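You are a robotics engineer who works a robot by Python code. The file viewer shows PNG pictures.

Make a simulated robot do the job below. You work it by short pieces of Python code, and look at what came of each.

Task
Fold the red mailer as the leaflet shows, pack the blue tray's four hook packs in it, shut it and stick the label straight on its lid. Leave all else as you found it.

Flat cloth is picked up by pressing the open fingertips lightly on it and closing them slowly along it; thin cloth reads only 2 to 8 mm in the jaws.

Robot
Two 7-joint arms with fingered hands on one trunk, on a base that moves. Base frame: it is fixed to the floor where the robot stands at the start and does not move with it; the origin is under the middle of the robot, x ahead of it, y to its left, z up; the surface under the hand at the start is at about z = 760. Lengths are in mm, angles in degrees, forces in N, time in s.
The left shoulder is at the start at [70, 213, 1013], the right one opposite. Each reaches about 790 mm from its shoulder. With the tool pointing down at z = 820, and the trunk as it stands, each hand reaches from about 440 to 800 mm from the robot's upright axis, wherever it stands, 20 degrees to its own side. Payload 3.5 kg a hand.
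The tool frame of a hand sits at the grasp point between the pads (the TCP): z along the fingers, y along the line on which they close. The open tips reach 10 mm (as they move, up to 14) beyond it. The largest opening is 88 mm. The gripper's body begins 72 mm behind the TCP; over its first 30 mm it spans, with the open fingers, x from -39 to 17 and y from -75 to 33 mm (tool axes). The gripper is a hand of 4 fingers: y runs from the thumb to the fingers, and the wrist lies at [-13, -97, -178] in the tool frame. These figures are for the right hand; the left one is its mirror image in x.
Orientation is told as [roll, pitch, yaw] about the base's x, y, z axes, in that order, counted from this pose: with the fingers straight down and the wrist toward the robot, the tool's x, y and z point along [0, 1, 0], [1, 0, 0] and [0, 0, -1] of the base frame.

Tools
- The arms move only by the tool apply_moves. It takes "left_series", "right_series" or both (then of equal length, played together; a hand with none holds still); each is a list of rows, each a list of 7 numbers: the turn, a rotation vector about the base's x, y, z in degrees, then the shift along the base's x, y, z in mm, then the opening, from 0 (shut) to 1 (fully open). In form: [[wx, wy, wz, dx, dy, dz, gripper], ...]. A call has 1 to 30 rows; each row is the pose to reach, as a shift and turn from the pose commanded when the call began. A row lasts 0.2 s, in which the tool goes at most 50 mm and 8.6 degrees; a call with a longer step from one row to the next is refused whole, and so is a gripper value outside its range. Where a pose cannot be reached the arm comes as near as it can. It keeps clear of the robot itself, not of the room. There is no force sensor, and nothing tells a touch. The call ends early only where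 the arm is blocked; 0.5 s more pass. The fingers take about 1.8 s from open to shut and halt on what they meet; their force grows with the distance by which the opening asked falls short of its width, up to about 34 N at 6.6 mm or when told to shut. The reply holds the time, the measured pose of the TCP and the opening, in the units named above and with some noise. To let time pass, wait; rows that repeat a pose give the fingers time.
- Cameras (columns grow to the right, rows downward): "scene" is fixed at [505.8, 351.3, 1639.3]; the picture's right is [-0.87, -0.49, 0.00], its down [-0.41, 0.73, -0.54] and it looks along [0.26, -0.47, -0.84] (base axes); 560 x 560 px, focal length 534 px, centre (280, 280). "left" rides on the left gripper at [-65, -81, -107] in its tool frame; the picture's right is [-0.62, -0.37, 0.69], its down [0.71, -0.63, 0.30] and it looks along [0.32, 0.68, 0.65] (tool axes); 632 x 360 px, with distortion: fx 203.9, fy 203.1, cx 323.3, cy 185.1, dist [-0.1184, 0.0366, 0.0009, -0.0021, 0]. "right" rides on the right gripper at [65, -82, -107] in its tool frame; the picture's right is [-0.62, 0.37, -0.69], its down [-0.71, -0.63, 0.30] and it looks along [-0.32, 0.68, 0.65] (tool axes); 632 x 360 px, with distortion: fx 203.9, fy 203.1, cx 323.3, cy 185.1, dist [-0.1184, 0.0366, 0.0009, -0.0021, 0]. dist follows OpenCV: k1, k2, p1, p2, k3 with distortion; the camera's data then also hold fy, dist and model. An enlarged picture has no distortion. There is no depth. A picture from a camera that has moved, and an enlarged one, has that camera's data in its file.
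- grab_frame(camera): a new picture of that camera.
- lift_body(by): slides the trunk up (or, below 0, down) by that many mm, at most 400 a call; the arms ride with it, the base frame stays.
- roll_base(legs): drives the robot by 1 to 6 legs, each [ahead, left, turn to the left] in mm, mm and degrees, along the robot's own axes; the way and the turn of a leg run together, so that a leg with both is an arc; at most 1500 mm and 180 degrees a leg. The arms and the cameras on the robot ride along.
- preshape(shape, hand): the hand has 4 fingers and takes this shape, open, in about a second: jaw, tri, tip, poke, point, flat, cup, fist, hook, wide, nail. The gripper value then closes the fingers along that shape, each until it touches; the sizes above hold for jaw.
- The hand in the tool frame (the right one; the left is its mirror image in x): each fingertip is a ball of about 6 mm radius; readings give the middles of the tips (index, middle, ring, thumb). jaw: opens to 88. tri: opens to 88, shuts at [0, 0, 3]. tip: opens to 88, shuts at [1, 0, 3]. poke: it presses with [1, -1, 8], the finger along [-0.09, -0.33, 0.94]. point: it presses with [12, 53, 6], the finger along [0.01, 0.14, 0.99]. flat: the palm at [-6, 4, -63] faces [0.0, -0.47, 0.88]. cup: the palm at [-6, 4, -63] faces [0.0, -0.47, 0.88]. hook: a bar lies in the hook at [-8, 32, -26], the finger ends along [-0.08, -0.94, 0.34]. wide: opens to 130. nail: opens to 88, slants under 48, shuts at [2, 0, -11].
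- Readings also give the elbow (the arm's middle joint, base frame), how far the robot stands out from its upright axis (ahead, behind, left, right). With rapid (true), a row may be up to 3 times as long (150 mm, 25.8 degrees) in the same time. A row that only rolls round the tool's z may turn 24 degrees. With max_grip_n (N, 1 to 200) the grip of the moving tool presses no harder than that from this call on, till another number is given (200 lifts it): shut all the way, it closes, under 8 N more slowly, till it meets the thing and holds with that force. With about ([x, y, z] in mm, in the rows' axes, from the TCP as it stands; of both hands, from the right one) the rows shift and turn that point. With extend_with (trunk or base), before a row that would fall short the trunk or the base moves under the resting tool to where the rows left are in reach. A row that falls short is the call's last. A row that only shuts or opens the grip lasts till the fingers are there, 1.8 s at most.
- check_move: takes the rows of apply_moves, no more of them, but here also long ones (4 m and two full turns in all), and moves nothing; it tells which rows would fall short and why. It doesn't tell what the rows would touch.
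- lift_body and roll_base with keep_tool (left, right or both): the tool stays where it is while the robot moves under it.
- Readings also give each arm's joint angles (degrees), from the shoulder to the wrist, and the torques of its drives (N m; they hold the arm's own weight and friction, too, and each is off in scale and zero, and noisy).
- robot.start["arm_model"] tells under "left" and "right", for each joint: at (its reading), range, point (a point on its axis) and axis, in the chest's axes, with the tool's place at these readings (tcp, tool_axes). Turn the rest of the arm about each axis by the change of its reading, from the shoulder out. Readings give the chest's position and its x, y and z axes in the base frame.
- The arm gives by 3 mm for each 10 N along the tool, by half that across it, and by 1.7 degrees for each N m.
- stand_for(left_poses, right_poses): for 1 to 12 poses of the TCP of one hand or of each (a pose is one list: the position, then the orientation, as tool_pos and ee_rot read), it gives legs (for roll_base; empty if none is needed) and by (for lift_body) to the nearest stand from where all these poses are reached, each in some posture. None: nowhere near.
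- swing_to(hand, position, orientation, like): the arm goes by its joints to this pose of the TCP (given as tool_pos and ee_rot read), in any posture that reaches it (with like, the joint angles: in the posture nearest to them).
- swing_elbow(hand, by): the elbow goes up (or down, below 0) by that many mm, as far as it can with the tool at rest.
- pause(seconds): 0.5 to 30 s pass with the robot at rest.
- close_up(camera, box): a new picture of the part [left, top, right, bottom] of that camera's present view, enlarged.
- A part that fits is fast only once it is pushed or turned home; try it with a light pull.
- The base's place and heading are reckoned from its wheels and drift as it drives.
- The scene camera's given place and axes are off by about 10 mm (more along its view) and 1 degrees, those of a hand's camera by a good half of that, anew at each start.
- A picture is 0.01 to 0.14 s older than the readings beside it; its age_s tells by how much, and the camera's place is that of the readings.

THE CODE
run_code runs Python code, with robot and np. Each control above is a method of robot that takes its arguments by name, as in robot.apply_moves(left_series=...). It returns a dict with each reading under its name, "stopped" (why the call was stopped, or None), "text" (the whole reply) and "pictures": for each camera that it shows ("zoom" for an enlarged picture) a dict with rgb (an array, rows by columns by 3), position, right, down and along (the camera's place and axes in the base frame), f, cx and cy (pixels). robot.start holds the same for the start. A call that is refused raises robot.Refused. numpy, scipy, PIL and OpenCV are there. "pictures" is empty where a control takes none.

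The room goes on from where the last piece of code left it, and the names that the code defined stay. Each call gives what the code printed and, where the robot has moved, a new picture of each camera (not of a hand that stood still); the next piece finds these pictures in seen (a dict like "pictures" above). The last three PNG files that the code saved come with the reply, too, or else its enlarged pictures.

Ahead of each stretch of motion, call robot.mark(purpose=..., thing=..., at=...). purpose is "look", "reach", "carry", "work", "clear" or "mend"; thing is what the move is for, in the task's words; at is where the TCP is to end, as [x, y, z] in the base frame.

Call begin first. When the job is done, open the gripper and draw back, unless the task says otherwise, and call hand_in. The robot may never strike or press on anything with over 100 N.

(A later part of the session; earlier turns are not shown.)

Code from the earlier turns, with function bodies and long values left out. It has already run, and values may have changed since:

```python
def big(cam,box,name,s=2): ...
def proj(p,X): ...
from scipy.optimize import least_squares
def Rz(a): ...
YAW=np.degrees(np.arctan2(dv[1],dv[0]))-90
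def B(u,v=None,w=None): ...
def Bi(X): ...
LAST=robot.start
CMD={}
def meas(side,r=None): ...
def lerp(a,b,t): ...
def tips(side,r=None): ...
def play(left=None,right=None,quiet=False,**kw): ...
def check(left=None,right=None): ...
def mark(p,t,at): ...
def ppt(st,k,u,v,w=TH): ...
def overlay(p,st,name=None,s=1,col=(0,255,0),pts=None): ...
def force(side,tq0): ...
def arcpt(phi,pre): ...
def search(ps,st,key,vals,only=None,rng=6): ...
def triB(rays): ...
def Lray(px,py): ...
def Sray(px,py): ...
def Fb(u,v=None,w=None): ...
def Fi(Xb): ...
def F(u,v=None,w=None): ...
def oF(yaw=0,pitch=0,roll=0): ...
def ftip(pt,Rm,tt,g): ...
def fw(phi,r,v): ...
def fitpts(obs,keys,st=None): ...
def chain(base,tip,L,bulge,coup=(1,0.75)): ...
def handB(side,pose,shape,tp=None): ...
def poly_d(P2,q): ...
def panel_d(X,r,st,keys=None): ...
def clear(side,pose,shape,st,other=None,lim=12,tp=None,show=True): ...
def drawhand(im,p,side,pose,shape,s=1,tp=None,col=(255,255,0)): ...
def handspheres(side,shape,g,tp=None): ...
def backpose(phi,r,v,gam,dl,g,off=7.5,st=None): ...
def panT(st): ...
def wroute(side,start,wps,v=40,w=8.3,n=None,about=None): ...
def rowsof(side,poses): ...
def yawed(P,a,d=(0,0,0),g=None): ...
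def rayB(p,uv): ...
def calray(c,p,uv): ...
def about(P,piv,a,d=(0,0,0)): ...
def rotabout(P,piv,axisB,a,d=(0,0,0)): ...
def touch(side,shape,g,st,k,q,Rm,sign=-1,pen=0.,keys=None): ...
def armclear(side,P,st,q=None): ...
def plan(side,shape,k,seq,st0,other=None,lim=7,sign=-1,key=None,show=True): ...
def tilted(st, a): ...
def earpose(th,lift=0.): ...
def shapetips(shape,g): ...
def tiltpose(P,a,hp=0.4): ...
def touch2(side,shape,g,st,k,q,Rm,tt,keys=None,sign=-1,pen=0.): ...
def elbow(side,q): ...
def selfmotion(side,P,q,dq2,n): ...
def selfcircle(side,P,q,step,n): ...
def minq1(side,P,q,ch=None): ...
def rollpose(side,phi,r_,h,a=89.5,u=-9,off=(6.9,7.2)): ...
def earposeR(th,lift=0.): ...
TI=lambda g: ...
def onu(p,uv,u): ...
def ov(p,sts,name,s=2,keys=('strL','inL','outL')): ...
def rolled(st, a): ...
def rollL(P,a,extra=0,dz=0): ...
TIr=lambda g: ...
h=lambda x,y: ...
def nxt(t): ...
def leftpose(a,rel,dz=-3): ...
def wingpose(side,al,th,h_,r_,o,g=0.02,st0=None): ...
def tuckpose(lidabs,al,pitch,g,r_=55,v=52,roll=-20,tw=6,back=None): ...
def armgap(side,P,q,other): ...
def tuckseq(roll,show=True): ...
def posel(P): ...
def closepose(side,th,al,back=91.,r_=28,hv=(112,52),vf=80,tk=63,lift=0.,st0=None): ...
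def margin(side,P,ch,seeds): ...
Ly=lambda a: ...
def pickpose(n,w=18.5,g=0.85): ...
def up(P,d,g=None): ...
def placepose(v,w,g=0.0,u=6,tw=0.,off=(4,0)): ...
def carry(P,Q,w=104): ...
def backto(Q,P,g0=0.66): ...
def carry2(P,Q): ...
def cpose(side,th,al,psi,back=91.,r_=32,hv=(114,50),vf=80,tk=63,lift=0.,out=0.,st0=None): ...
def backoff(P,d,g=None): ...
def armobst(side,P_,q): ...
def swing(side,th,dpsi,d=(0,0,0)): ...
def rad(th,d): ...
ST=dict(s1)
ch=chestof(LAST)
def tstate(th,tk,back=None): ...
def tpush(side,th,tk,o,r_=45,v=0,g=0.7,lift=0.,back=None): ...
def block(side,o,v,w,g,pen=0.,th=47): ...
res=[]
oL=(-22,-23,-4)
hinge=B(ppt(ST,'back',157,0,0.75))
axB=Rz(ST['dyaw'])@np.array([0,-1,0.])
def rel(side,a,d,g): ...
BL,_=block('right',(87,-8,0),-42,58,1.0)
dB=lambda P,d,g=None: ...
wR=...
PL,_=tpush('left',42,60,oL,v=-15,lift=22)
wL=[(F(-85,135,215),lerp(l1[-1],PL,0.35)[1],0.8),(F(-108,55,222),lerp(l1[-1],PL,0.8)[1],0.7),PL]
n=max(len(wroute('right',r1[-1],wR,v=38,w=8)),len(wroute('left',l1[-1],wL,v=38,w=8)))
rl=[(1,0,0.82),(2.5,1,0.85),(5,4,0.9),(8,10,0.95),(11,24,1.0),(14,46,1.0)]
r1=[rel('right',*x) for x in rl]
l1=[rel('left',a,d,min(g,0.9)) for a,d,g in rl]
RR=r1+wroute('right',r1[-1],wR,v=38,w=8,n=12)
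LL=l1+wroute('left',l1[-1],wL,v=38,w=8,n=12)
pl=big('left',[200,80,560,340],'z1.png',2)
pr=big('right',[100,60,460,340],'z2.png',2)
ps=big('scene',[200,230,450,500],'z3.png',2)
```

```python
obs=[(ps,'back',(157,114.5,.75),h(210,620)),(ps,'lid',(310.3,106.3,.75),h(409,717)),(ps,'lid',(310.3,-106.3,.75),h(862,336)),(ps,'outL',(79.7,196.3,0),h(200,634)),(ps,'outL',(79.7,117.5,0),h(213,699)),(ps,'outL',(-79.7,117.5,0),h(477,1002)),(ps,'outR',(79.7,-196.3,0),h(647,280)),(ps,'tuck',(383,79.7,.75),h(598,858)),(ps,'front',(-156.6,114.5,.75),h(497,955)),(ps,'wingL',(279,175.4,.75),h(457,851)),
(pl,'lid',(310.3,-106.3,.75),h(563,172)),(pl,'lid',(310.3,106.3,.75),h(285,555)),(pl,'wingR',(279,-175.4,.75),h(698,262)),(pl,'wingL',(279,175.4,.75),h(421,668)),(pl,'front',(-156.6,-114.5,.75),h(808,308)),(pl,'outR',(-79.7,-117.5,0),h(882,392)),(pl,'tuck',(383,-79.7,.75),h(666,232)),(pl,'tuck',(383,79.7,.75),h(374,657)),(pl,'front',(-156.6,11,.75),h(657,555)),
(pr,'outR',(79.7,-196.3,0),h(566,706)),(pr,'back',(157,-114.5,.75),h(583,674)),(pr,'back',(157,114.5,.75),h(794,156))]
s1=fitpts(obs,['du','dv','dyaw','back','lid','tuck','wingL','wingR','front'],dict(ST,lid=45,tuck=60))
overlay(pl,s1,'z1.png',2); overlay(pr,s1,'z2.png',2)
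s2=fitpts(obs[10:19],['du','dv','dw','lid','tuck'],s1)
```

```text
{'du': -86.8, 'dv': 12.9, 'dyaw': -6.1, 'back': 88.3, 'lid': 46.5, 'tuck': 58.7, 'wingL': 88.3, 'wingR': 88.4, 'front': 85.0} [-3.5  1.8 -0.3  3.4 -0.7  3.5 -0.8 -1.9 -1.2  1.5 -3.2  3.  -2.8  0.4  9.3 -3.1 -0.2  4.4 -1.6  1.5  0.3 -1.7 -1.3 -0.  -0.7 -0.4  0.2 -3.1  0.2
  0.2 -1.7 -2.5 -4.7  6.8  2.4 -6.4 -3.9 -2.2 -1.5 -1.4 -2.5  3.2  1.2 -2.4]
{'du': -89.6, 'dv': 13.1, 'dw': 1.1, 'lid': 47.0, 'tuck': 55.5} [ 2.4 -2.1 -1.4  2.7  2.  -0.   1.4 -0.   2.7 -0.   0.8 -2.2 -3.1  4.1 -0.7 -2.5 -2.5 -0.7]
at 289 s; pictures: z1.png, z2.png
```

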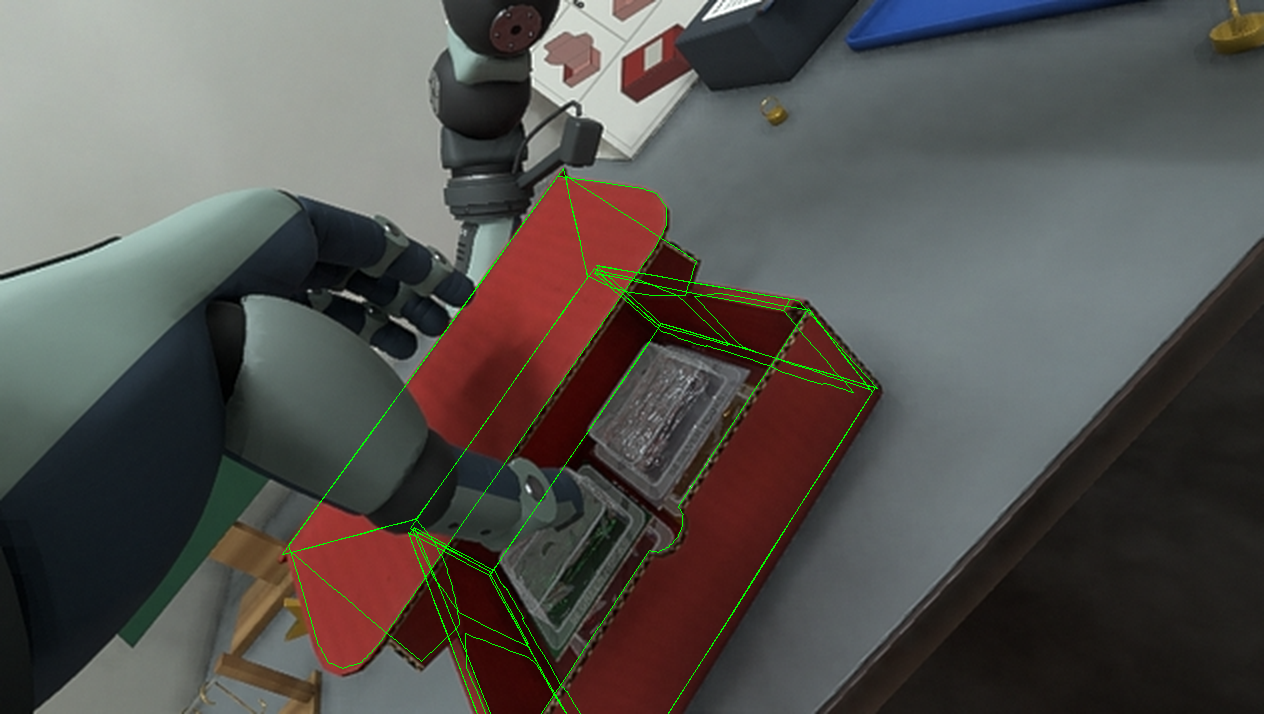

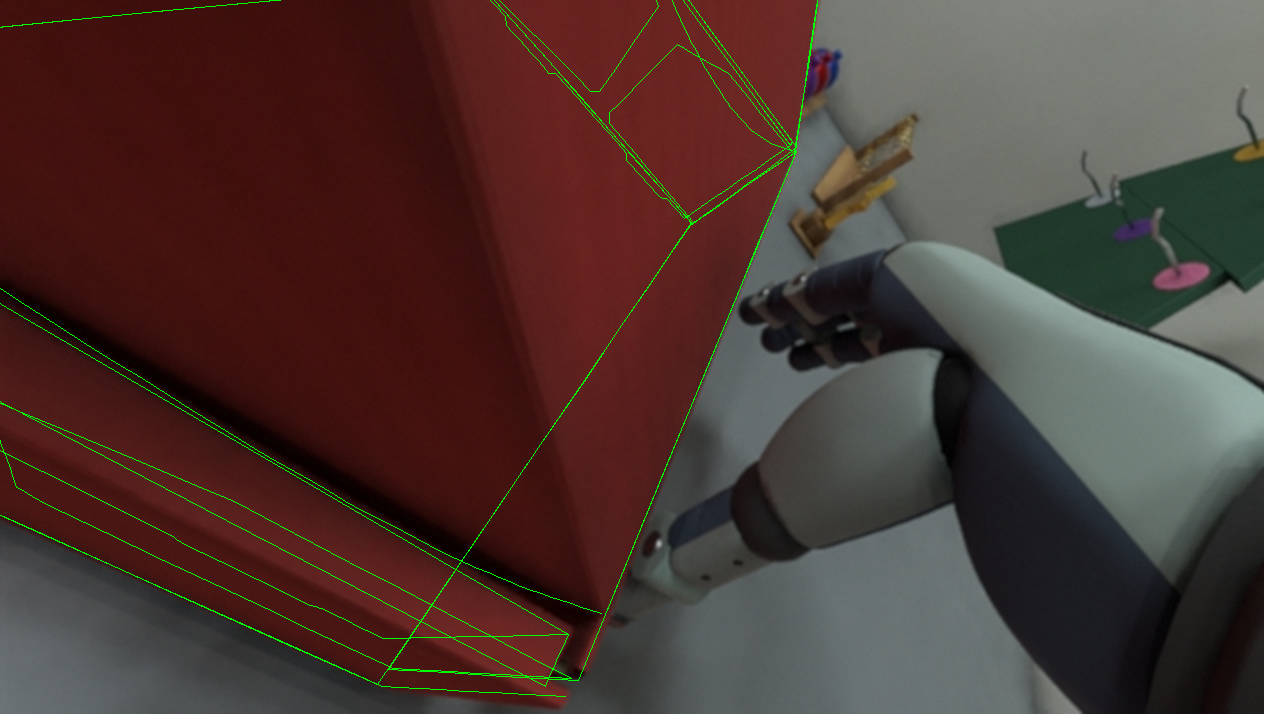

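```python
ST=dict(s1,du=-87.5,tuck=57.5)
seq=[(45,57.5,50,14),(45,57.5,50,3),(47.5,62,49.5,0),(50.5,68,48.5,0),(53,75,47.5,0),(55,82,46.5,0),(56.5,88,45.5,0),(57.5,93,45,0)]
LL=[tpush('left',th,tk,oL,r_=r_,v=-15,lift=lf)[0] for th,tk,r_,lf in seq]
LL=[(p,R_,CMD['left'][2]) for p,R_,g in LL]
q=np.array(LAST['left_joint angles'])
for (th,tk,r_,lf),P_ in zip(seq,LL):
    q,e=armclear('left',P_,ST,q); print(Fi(Bi(P_[0])).round(),q.round(),round(e,1),end=''); clear('left',P_,'jaw',tstate(th,tk),lim=10)
RB=dB(CMD['right'],(-4.5,0,0)); clear('right',RB,'jaw',ST,lim=10)
check(left=LL,right=[RB])
mark('work','mailer tuck flap',LL[-1][0])
tq0={s:np.array(LAST[s+'_joint torques']) for s in ('left','right')}
play(left=LL,right=[RB])
pl=big('left',[200,80,560,340],'z1.png',2)
pr=big('right',[60,40,460,340],'z2.png',2)
ps=big('scene',[200,230,450,500],'z3.png',2)
for s in ('left','right'): print(force(s,tq0[s]).round(1))
```

```text
[-117.  -10.  186.] [144.   6.  56. 137.  38.  39.   8.] 0.0    left 
[-115.  -10.  176.] [142.   5.  55. 136.  38.  41.   7.] 0.0    left tuck:tip1 3,tip2 4,tip0 5
[-117.  -10.  162.] [140.   3.  54. 137.  38.  44.   8.] 0.0    left tuck:tip1 -0,tip2 1,tip0 3
[-120.  -10.  149.] [138.   2.  53. 137.  39.  47.   9.] 0.0    left tuck:tip2 -0,tip1 0,tip0 4
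[-120.  -10.  138.] [136.   0.  52. 136.  39.  49.  10.] 0.0    left tuck:tip2 0,tip1 1,tip0 6,mid1 10
[-119.  -10.  128.] [134.  -0.  51. 136.  38.  51.   9.] 0.0    left tuck:tip2 -0,tip1 2,tip0 7,mid1 9
[-117.  -10.  121.] [133.  -0.  50. 135.  37.  52.   8.] 0.0    left tuck:tip2 -0,tip1 2,mid1 7,mid2 8
[-115.  -10.  116.] [132.  -1.  49. 135.  36.  53.   6.] 0.0    left tuck:tip2 -0,tip1 3,mid1 6,mid2 7
    right back:tprox 3,mid0 5,tip3 6,tip0 7 | lid:tprox 3,mid0 5,tmeta 8,prox0 9
every row is in reach
left fingertips at the last pose, as now bent (base frame): [[530.0, 36.0, 892.0], [539.0, 47.0, 892.0], [548.0, 58.0, 894.0], [481.0, 85.0, 863.0]]
right fingertips at the last pose, as now bent (base frame): [[710.0, 10.0, 826.0], [724.0, 4.0, 825.0], [737.0, 0.0, 828.0], [678.0, -83.0, 813.0]]
left jaw box [-203.5   16.2  118.8] err [-0.3  0.8  2.4] rot [ 0.1 -0.2  0. ] w 62.8 q [132.  -1.  49. 135.  36.  53.   7.]
   tips tool [[-5.4, 36.9, 4.6], [8.5, 36.5, 3.3], [22.4, 36.3, 1.0], [-0.2, -38.8, 2.4]] box [[-174.8, -5.6, 129.4], [-168.6, 7.0, 129.6], [-162.6, 19.7, 130.8], [-234.3, 32.3, 101.4]]
   tq [6.97, 2.86, 2.91, -1.24, 0.21, 0.42, 0.12]
right jaw box [  5.  -39.8  58.1] err [ 0.7  0.8 -0. ] rot [0.  0.1 0.2] w 81.3 q [100.  19.  44.  52.   3. -52. -93.]
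   tips tool [[5.2, 48.9, 1.8], [-10.1, 49.4, 3.2], [-23.0, 49.7, -0.3], [0.1, -51.1, 1.6]] box [[7.6, 9.1, 63.2], [22.9, 7.3, 61.8], [35.6, 5.1, 65.3], [-3.1, -89.5, 49.5]]
   tq [16.57, -1.43, 4.35, -2.28, -0.74, -0.4, 0.17]
[-2.   3.6  2.5]
[-1.5  0.7 -1. ]
at 292 s; pictures: scene, right, left, z1.png, z2.png, z3.png
```

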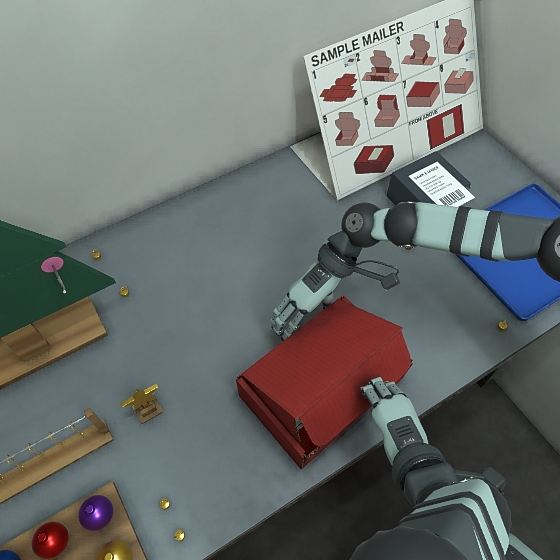

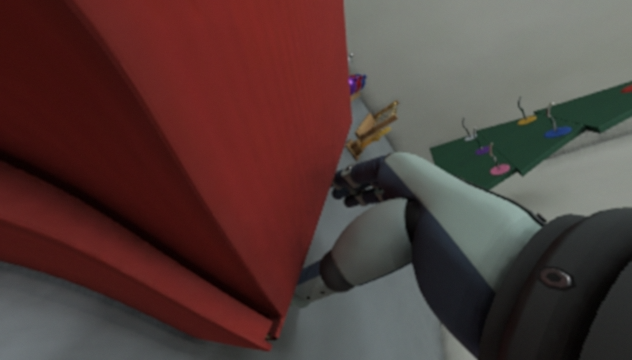

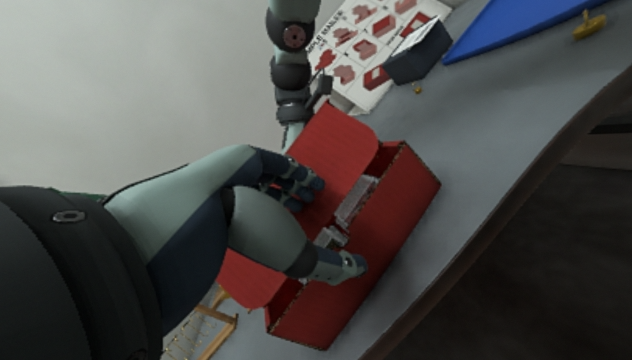

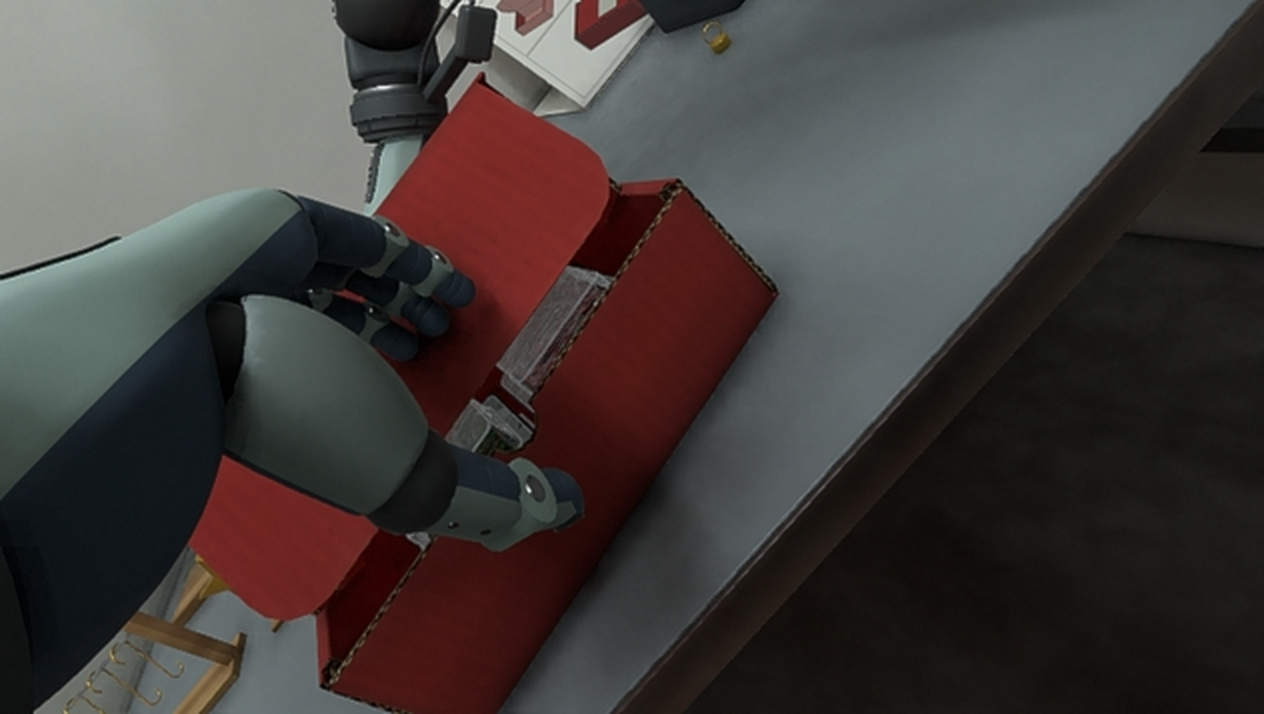

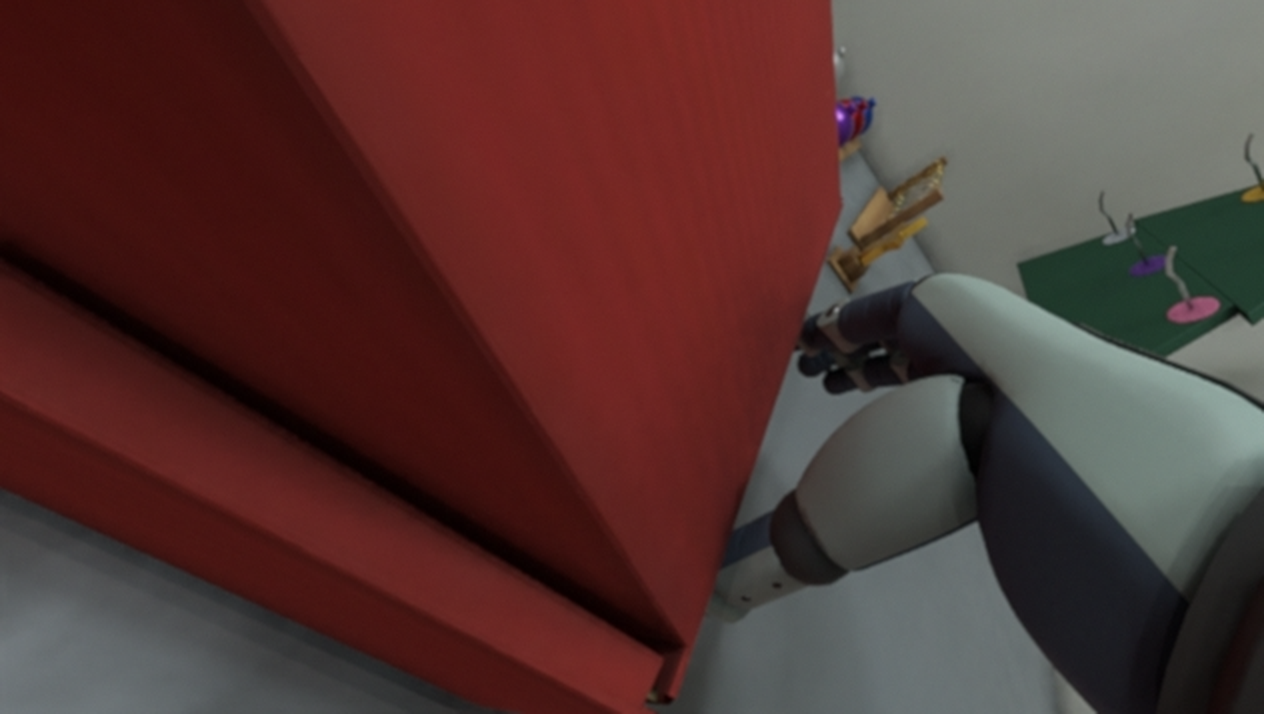

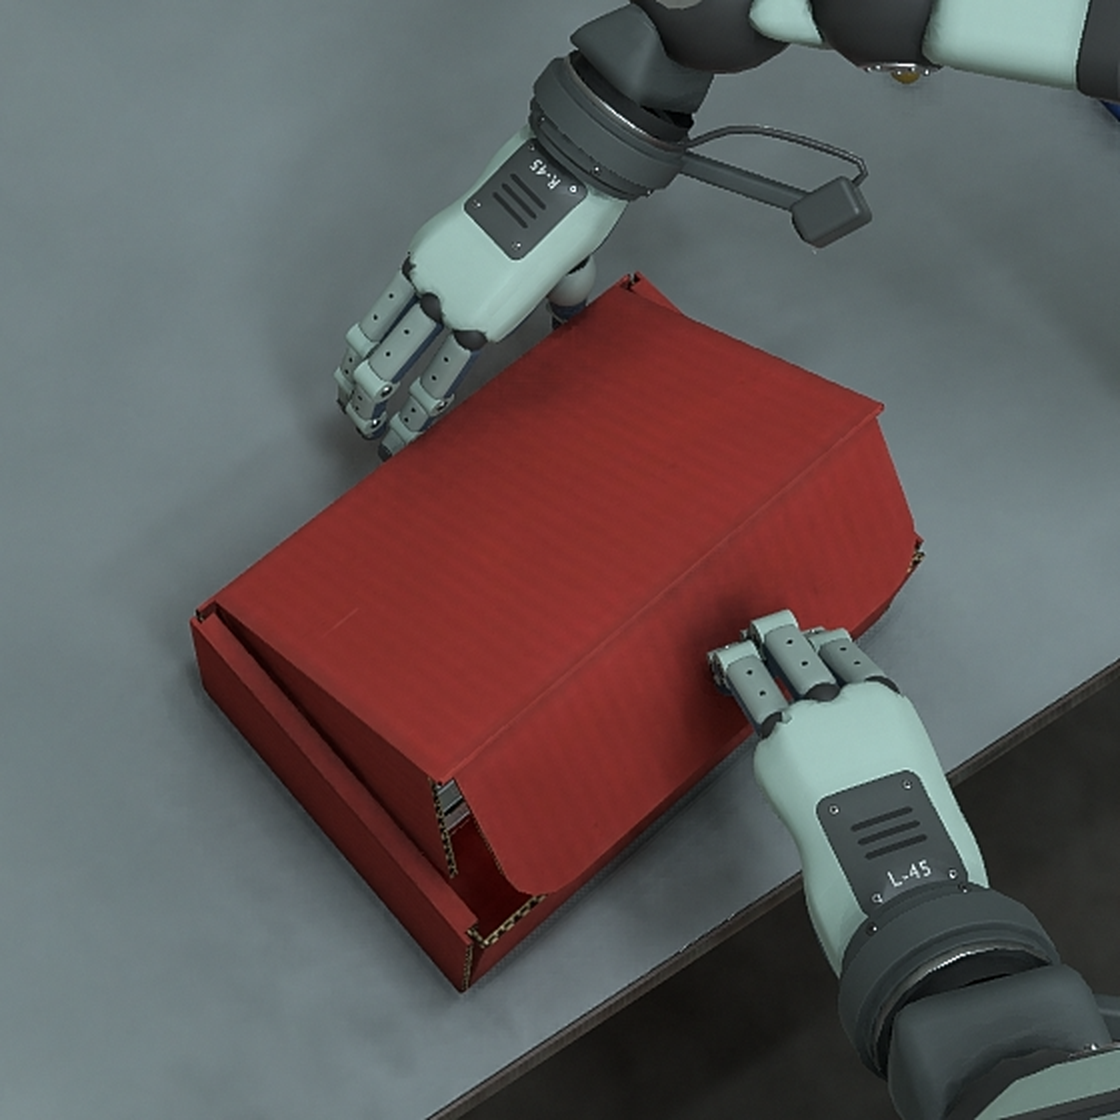

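```python
obs=[(ps,'back',(157,114.5,.75),h(200,609)),(ps,'lid',(310.3,106.3,.75),h(438,782)),(ps,'lid',(310.3,-106.3,.75),h(883,407)),(ps,'outL',(79.7,196.3,0),h(191,622)),(ps,'outL',(79.7,117.5,0),h(203,688)),(ps,'outL',(-79.7,117.5,0),h(463,992)),(ps,'outR',(79.7,-196.3,0),h(638,272)),(ps,'front',(-156.6,114.5,.75),h(482,943)),
(pl,'lid',(310.3,-106.3,.75),h(481,73)),(pl,'front',(-156.6,-114.5,.75),h(680,185)),(pl,'outR',(-79.7,-117.5,0),h(778,293)),(pl,'front',(-156.6,114.5,.75),h(332,684)),(pl,'tuck',(383,-79.7,.75),h(603,219)),(pl,'tuck',(383,79.7,.75),h(325,601)),(pl,'front',(-156.6,-11,.75),h(531,398)),
(pr,'back',(157,-114.5,.75),h(672,697)),(pr,'back',(157,114.5,.75),h(840,206))]
s1=fitpts(obs,['du','dv','dyaw','back','lid','tuck','front'],dict(ST,lid=58,tuck=88))
# edge fit for the tuck's free edge
def edgefit(s,pts,k,a,b,key):
    def f(x):
        t=dict(s); t[key]=x[0]; out=[]
        for p,uv in pts:
            A,B_=proj(p,B(np.array([ppt(t,k,*a),ppt(t,k,*b)]))); d=(B_-A)/np.linalg.norm(B_-A); out.append(np.cross(np.r_[d,0],np.r_[np.array(uv)-A,0])[2])
        return out
    r=least_squares(f,[s[key]]); print(key,r.x.round(1),np.round(r.fun,1)); return float(r.x[0])
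edgefit(s1,[(pl,h(567,265)),(pl,h(498,366)),(pl,h(378,530))],'tuck',(383,-79.7,.75),(383,79.7,.75),'tuck')
edgefit(s1,[(ps,h(650,810)),(ps,h(865,630))],'tuck',(383,-79.7,0),(383,79.7,0),'tuck')
ST=dict(s1)
print('tip',Fi(ppt(s1,'tuck',383,0,0)).round(1),'wall inner top',Fi(ppt(s1,'front',-156.6,50,1.5)).round(1))
overlay(pl,s1,'z1.png',2)
for s in ('left','right'): clear(s,(*meas(s),CMD[s][2]),'jaw',s1,tp=np.array(LAST[s+'_fingertips']))
R_,t=panT(ST)['tuck']; print(((Bi(tips('left')[:3])-t)@R_-[310.3,0,0]).round(1))
```

```text
{'du': -82.4, 'dv': 12.0, 'dyaw': -6.7, 'back': 88.6, 'lid': 59.0, 'tuck': 81.4, 'front': 85.4} [-1.6  1.5  1.1  2.6  0.7  2.5  0.3 -2.   0.7  1.2 -1.4  2.5 -0.2  1.   1.1  4.   0.9  1.3 -1.4  1.4 -2.  -1.6 -1.4 -2.7 -2.  -2.6  0.1 -3.2 -2.1
  1.  -0.5  2.3  1.9 -1. ]
tuck [93.5] [ 0.6 -0.8  0.1]
tuck [87.4] [ 2.  -2.1]
tip [-97.2  -0.  106.9] wall inner top [-84.   50.   78.7]
    left tuck:tip2 -3,tip1 -1,tip0 3,mid1 6
    right back:tprox -0,mid0 1,tip0 2,tip3 2 | lid:tprox 0,mid0 1,tmeta 5,tip0 6
[[ 50.7 -28.2  -9. ]
 [ 47.6 -15.   -5.7]
 [ 43.7  -1.7  -3.1]]
at 292 s; pictures: z1.png
```

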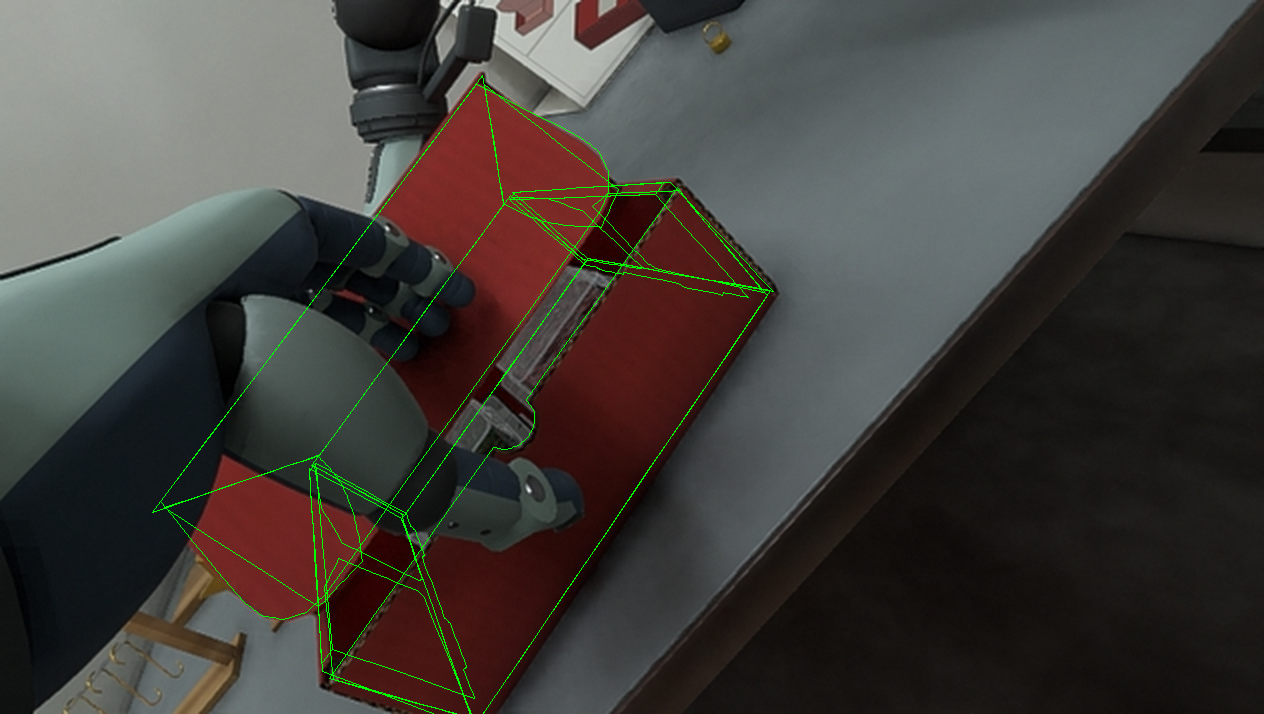

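```python
ST['tuck']=86.
P0_=tpush('left',57.6,86,oL,r_=47,v=-15)[0]; off=CMD['left'][0]-P0_[0]; print(off@Rz(YAW+ST['dyaw']))
Rk=CMD['left'][1]
def tp2(th,tk,r_,lift=0.):
    P_=tpush('left',th,tk,oL,r_=r_,v=-15,lift=lift)[0]; return (P_[0]+off,Rk,CMD['left'][2])
seq=[(58.3,91,46.5),(59.2,96,46),(60,100.5,45.5)]
LL=[tp2(*x) for x in seq]
for x,P_ in zip(seq,LL): print(Fi(Bi(P_[0])).round(1),Fi(ppt(tstate(*x[:2]),'tuck',383,0,0)).round(1))
mark('work','mailer tuck flap',LL[-1][0])
play(left=LL)
pl=big('left',[200,80,560,340],'z1.png',2)
ps=big('scene',[200,230,450,500],'z3.png',2)
ps2=big('scene',[270,395,350,475],'z2.png',2)
for s in ('left','right'): print(force(s,tq0[s]).round(1))
```

```text
[ 0.1  -0.77 -1.81]
[-118.1  -10.6  112.2] [-87.7   0.   97.7]
[-115.7  -10.6  107.6] [-82.4   0.   92. ]
[-113.3  -10.6  103.9] [-77.3   0.   87.6]
left jaw box [-196.4   16.3  106.2] err [-0.1  1.7  2.3] rot [ 0.1 -0.2  0. ] w 62.8 q [129.  -0.  47. 133.  33.  54.   2.]
   tips tool [[-5.4, 36.9, 4.6], [8.5, 36.5, 3.3], [22.9, 38.0, 0.7], [-0.2, -38.8, 2.4]] box [[-167.7, -5.5, 116.8], [-161.6, 7.0, 117.0], [-154.0, 19.5, 119.1], [-227.2, 32.4, 88.8]]
   tq [7.03, 2.46, 2.81, -1.39, 0.08, 0.45, 0.04]
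[-1.4  2.7  1.6]
[-1.6  0.7 -1.2]
at 296 s; pictures: scene, right, left, z1.png, z3.png, z2.png
```

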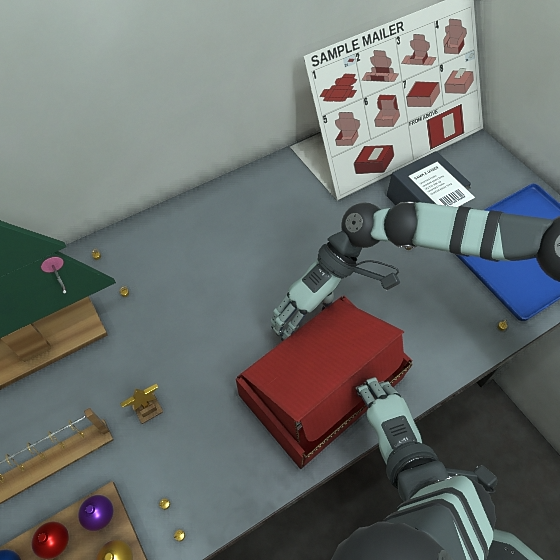

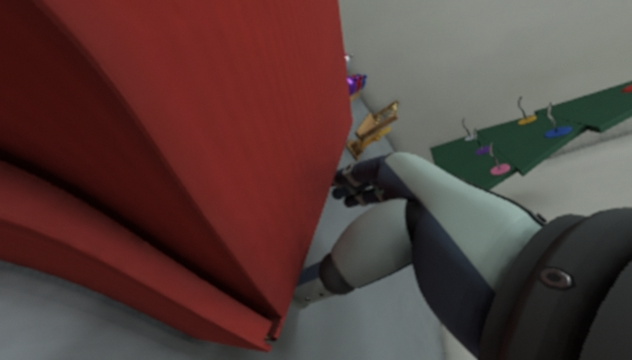

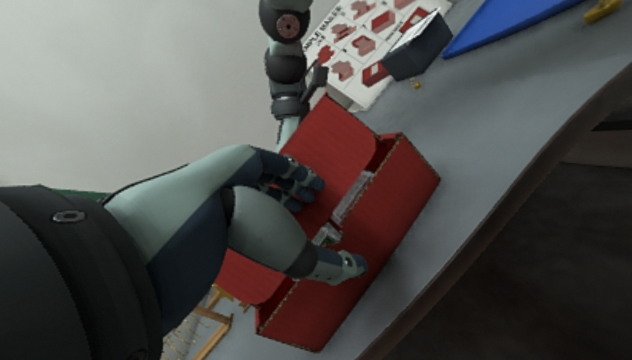

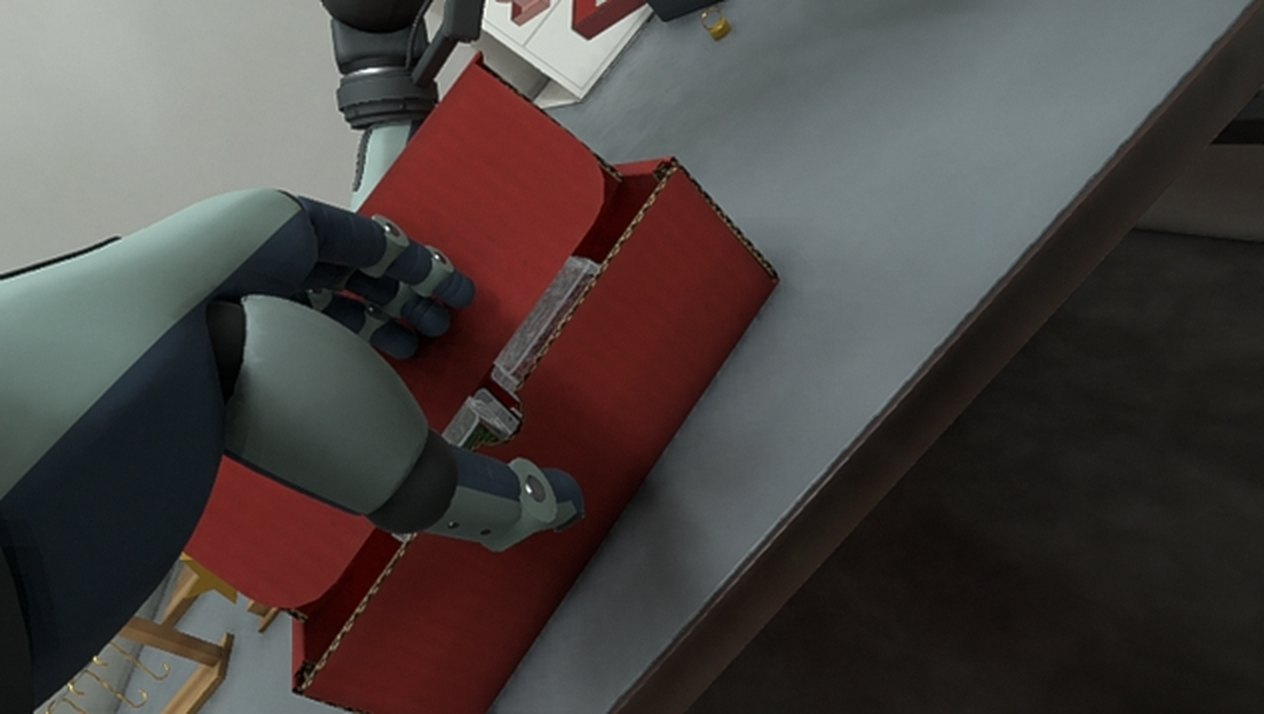

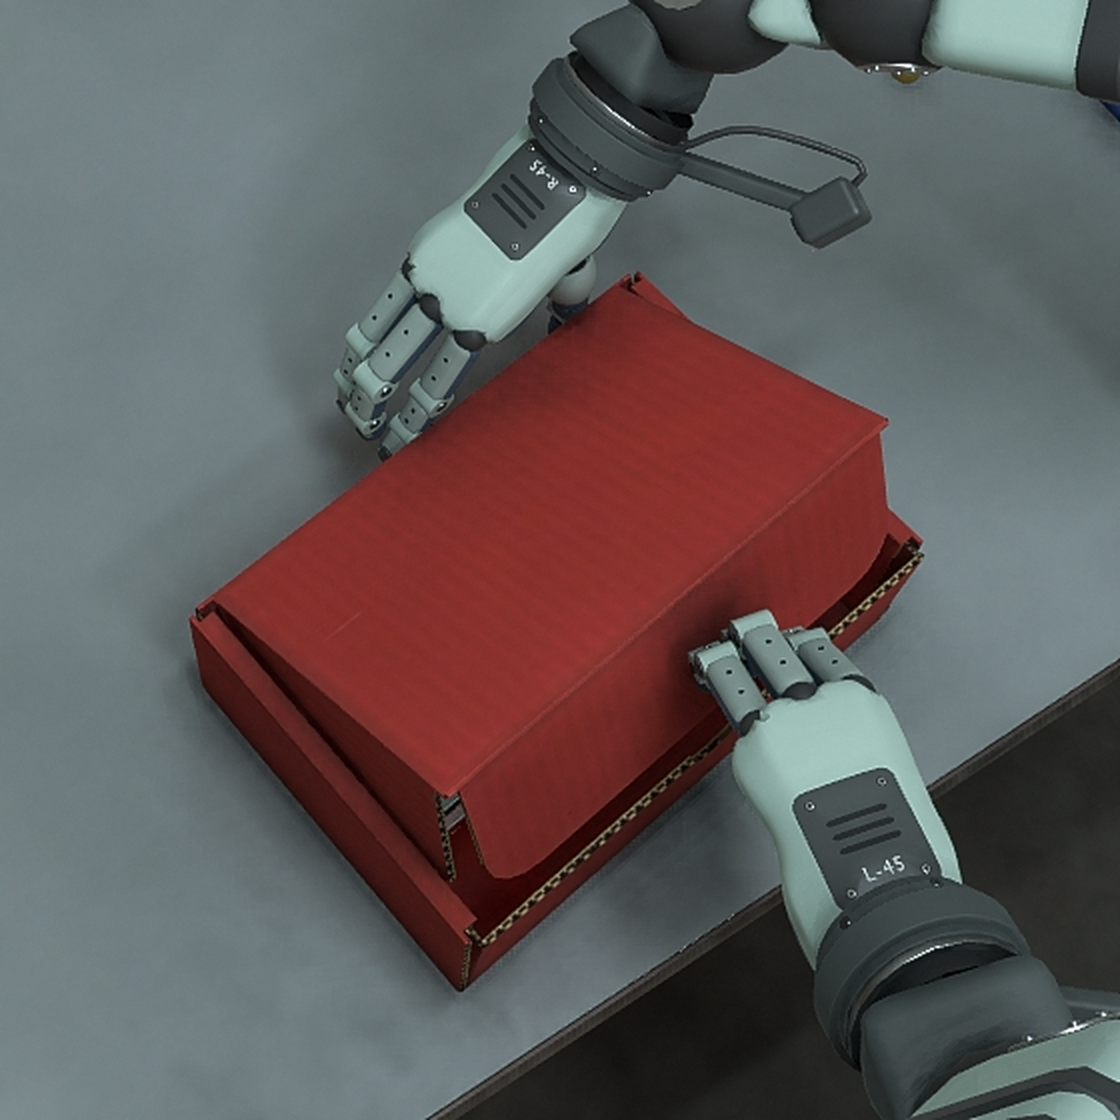

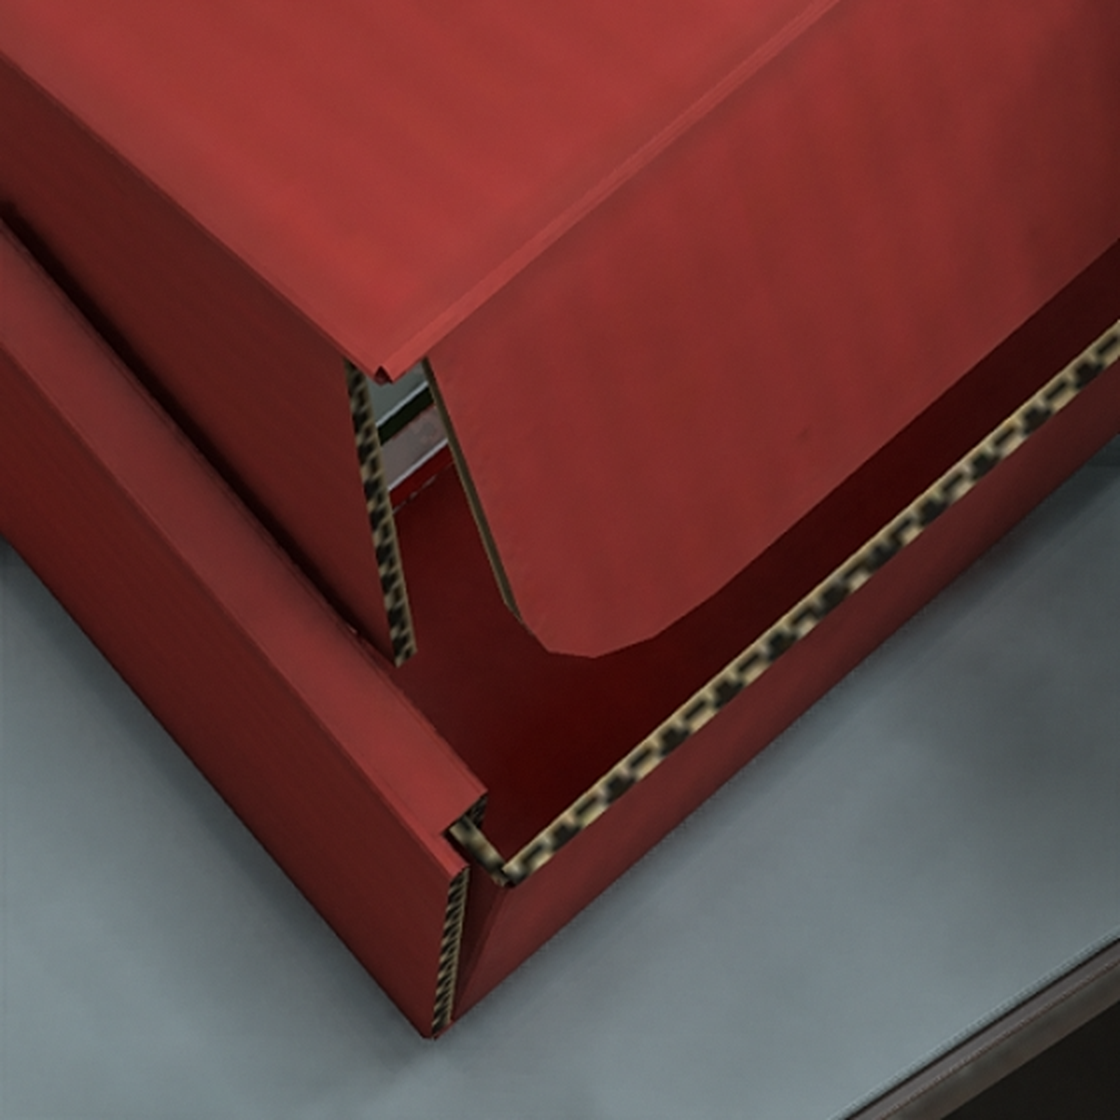

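```python
seq=[(62,99.5,45.5),(64.5,97.5,45.5),(67,96,45.5),(69.3,95,45.5)]
LL=[tp2(*x) for x in seq]
for x,P_ in zip(seq,LL):
    print(Fi(Bi(P_[0])).round(1),Fi(ppt(tstate(*x[:2]),'tuck',383,0,0)).round(1),end=''); clear('left',P_,'jaw',tstate(*x[:2]),lim=10)
check(left=LL)
mark('work','mailer tuck flap',LL[-1][0])
play(left=LL)
pl=big('left',[200,80,560,340],'z1.png',2)
ps=big('scene',[200,230,450,500],'z3.png',2)
for s in ('left','right'): print(force(s,tq0[s]).round(1))
```

```text
[-115.3  -10.6   98.8] [-78.7   0.   82.5]    left tuck:tip2 -1,tip1 3,mid2 4,mid1 4
[-118.   -10.6   92.6] [-81.1   0.   76.3]    left tuck:tip2 -1,tip1 3,mid2 4,mid1 4
[-120.1  -10.6   86.1] [-82.6   0.   69.8]    left tuck:tip2 -1,tip1 3,mid2 3,mid1 3
[-121.5  -10.6   79.9] [-83.3  -0.   63.6]    left front:tip1 5,tip0 8 | tuck:tip2 -1,mid2 3,tip1 3,mid1 3
every row is in reach
left fingertips at the last pose, as now bent (base frame): [[529.0, 36.0, 855.0], [538.0, 47.0, 855.0], [547.0, 58.0, 856.0], [480.0, 86.0, 826.0]]
left jaw box [-205.6   17.8   81.2] err [-1.2  2.3  1.3] rot [ 0.  -0.1 -0.1] w 63.0 q [125.  -3.  46. 133.  34.  60.   4.]
   tips tool [[-5.4, 36.9, 4.6], [8.5, 36.5, 3.3], [22.9, 38.0, 0.7], [-0.2, -38.8, 2.4]] box [[-176.9, -4.1, 91.8], [-170.7, 8.5, 92.0], [-163.2, 20.9, 94.1], [-236.3, 34.0, 63.8]]
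   tq [7.31, 1.9, 3.44, -0.66, 0.11, 0.38, 0.16]
[-3.8  4.1  3.7]
[-1.5  0.4 -0.2]
at 301 s; pictures: scene, left, z1.png, z3.png
```

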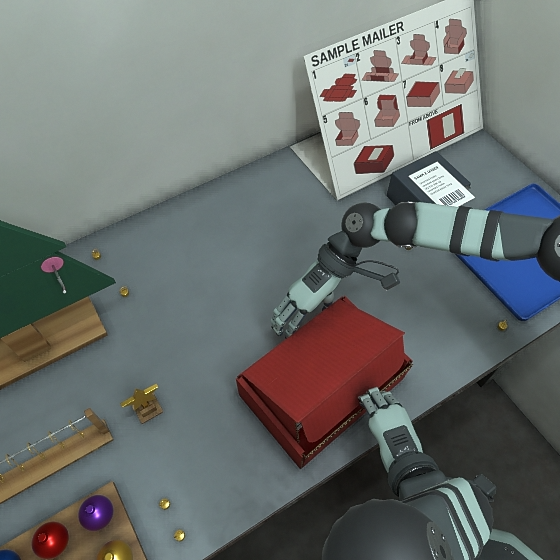

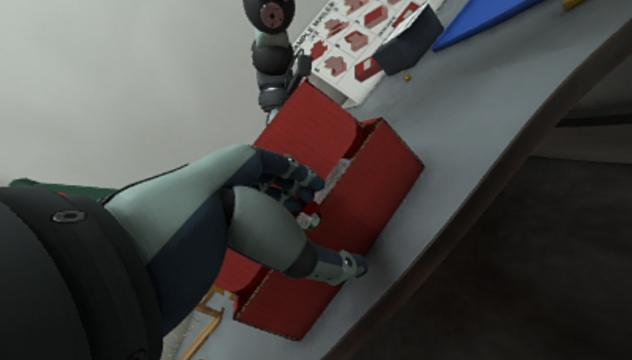

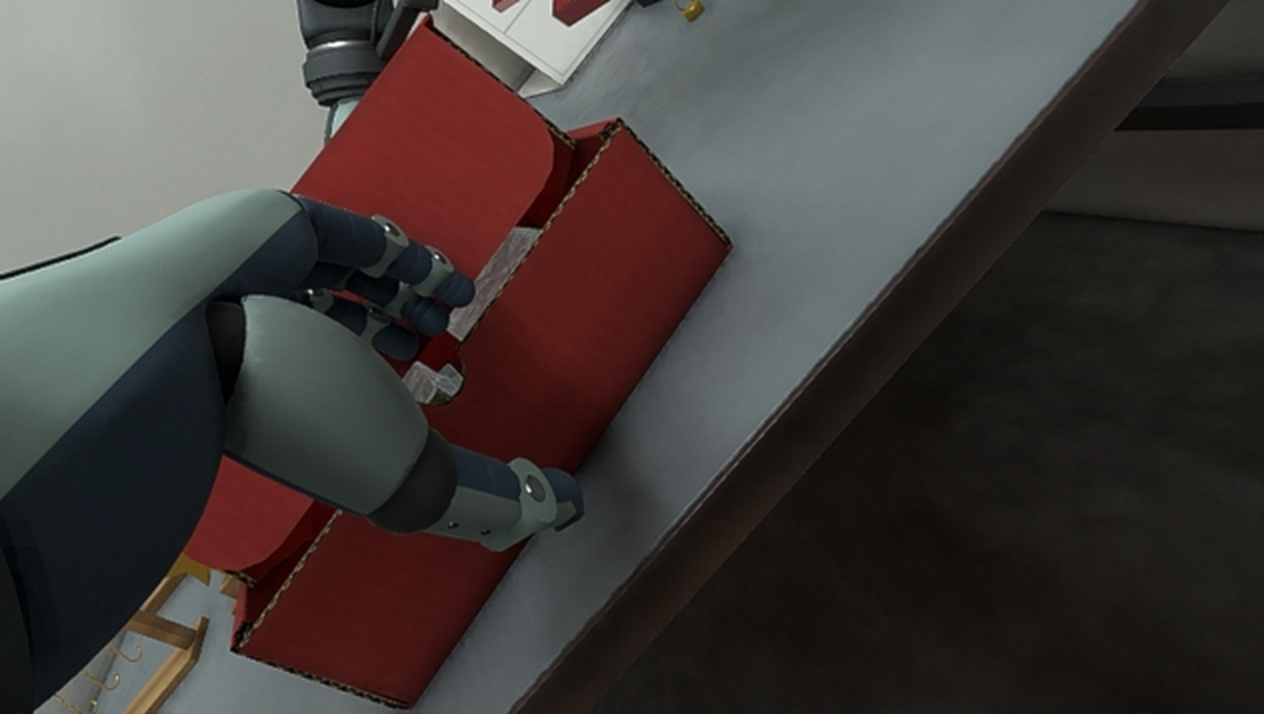

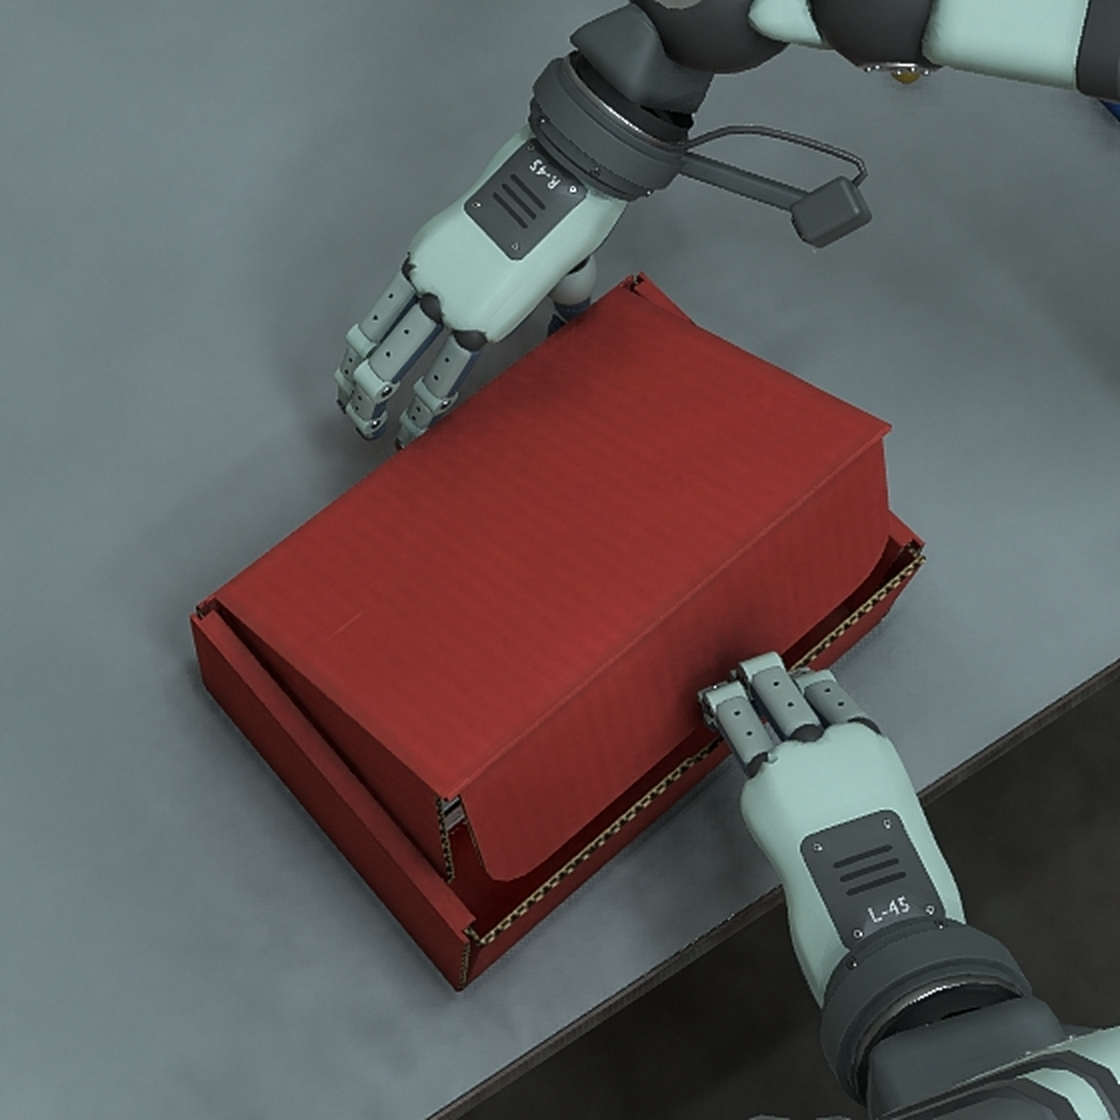

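```python
pr=big('right',[60,40,460,340],'z2.png',2)
obs=[(ps,'back',(157,114.5,.75),h(200,607)),(ps,'lid',(310.3,106.3,.75),h(444,799)),(ps,'lid',(310.3,-106.3,.75),h(891,427)),(ps,'outL',(79.7,196.3,0),h(191,618)),(ps,'outL',(79.7,117.5,0),h(203,685)),(ps,'outL',(-79.7,117.5,0),h(460,991)),(ps,'outR',(79.7,-196.3,0),h(642,273)),(ps,'front',(-156.6,114.5,.75),h(479,942)),(ps,'front',(-156.6,-114.5,.75),h(925,558)),(ps,'tuck',(383,79.7,0),h(525,873)),
(pl,'lid',(310.3,-106.3,.75),h(427,14)),(pl,'front',(-156.6,-114.5,.75),h(620,123)),(pl,'outR',(-79.7,-117.5,0),h(732,246)),(pl,'front',(-156.6,114.5,.75),h(245,648)),(pl,'tuck',(383,-79.7,.75),h(547,186)),(pl,'wingR',(279,-175.4,.75),h(575,146)),(pl,'wingL',(279,175.4,.75),h(251,586))]
s1=fitpts(obs,['du','dv','dyaw','back','lid','tuck','front'],dict(ST,lid=61,tuck=99))
ST=dict(s1)
print('tip',Fi(ppt(s1,'tuck',383,0,0)).round(1),'wall inner top',Fi(ppt(s1,'front',-156.6,50,1.5)).round(1))
r=check(left=[CMD['left']],right=[CMD['right']])
TL=np.array(r['left fingertips at the last pose, as now bent (base frame)']); TR=np.array(r['right fingertips at the last pose, as now bent (base frame)'])
TP={'left':TL,'right':TR}; TT={s:(TP[s]-CMD[s][0])@CMD[s][1] for s in TP}; print(TT['right'].round(1),LAST['right_fingertips'],LAST['right_width'])
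for s in ('left','right'): clear(s,CMD[s],'jaw',s1,tp=TT[s]); print(Fi(Bi(TP[s])).round(1))
R_,t=panT(ST)['tuck']; print(((Bi(TL[:3])-t)@R_-[310.3,0,0]).round(1))
```

```text
{'du': -82.5, 'dv': 12.0, 'dyaw': -7.3, 'back': 88.9, 'lid': 61.7, 'tuck': 101.9, 'front': 86.0} [-1.2  0.9  0.6  1.7  0.2  2.7  0.3 -2.   0.7  0.8 -1.9  2.4 -0.2  0.9 -0.3  3.   0.3  1.9  6.7 -5.3  0.5  0.8 -1.8  1.1 -1.3 -1.8 -3.3 -3.3 -3.5
  1.1 -0.6 -0.6  1.6 -3.5]
tip [-76.1  -0.   85.3] wall inner top [-83.2  50.   78.7]
every row is in reach
left fingertips at the last pose, as now bent (base frame): [[529.0, 36.0, 855.0], [538.0, 47.0, 855.0], [547.0, 58.0, 857.0], [480.0, 86.0, 826.0]]
right fingertips at the last pose, as now bent (base frame): [[708.0, 3.0, 822.0], [724.0, 4.0, 825.0], [737.0, 0.0, 828.0], [678.0, -78.0, 814.0]]
[[  4.9  42.5   5. ]
 [ -9.5  49.8   3. ]
 [-23.1  51.3   0.1]
 [  2.4 -44.1   0.9]] [[5.7, 39.0, 3.8], [-10.1, 49.4, 3.2], [-23.0, 49.7, -0.3], [1.4, -45.7, 1.5]] 74.6
    left front:tip1 7,tip0 8,tip2 11 | tuck:tip2 1,mid2 4,mid1 4,tip1 5
[[ -90.1  -28.5   92.1]
 [ -85.4  -15.1   92.1]
 [ -80.8   -1.7   94.1]
 [-153.3    1.7   63.1]]
    right back:tprox -1,mid0 0,tip3 1,tip0 2 | lid:tprox -1,mid0 0,prox0 6,tmeta 7 | wingR:tprox 11
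[[ 89.3   1.8  59.1]
 [104.    8.2  62.1]
 [117.6   8.9  65.1]
 [ 88.9 -84.5  51.1]]
[[ 70.4 -28.5 -15.4]
 [ 69.  -15.1 -10.9]
 [ 65.7  -1.7  -7.1]]
at 304 s; pictures: scene, z2.png
```

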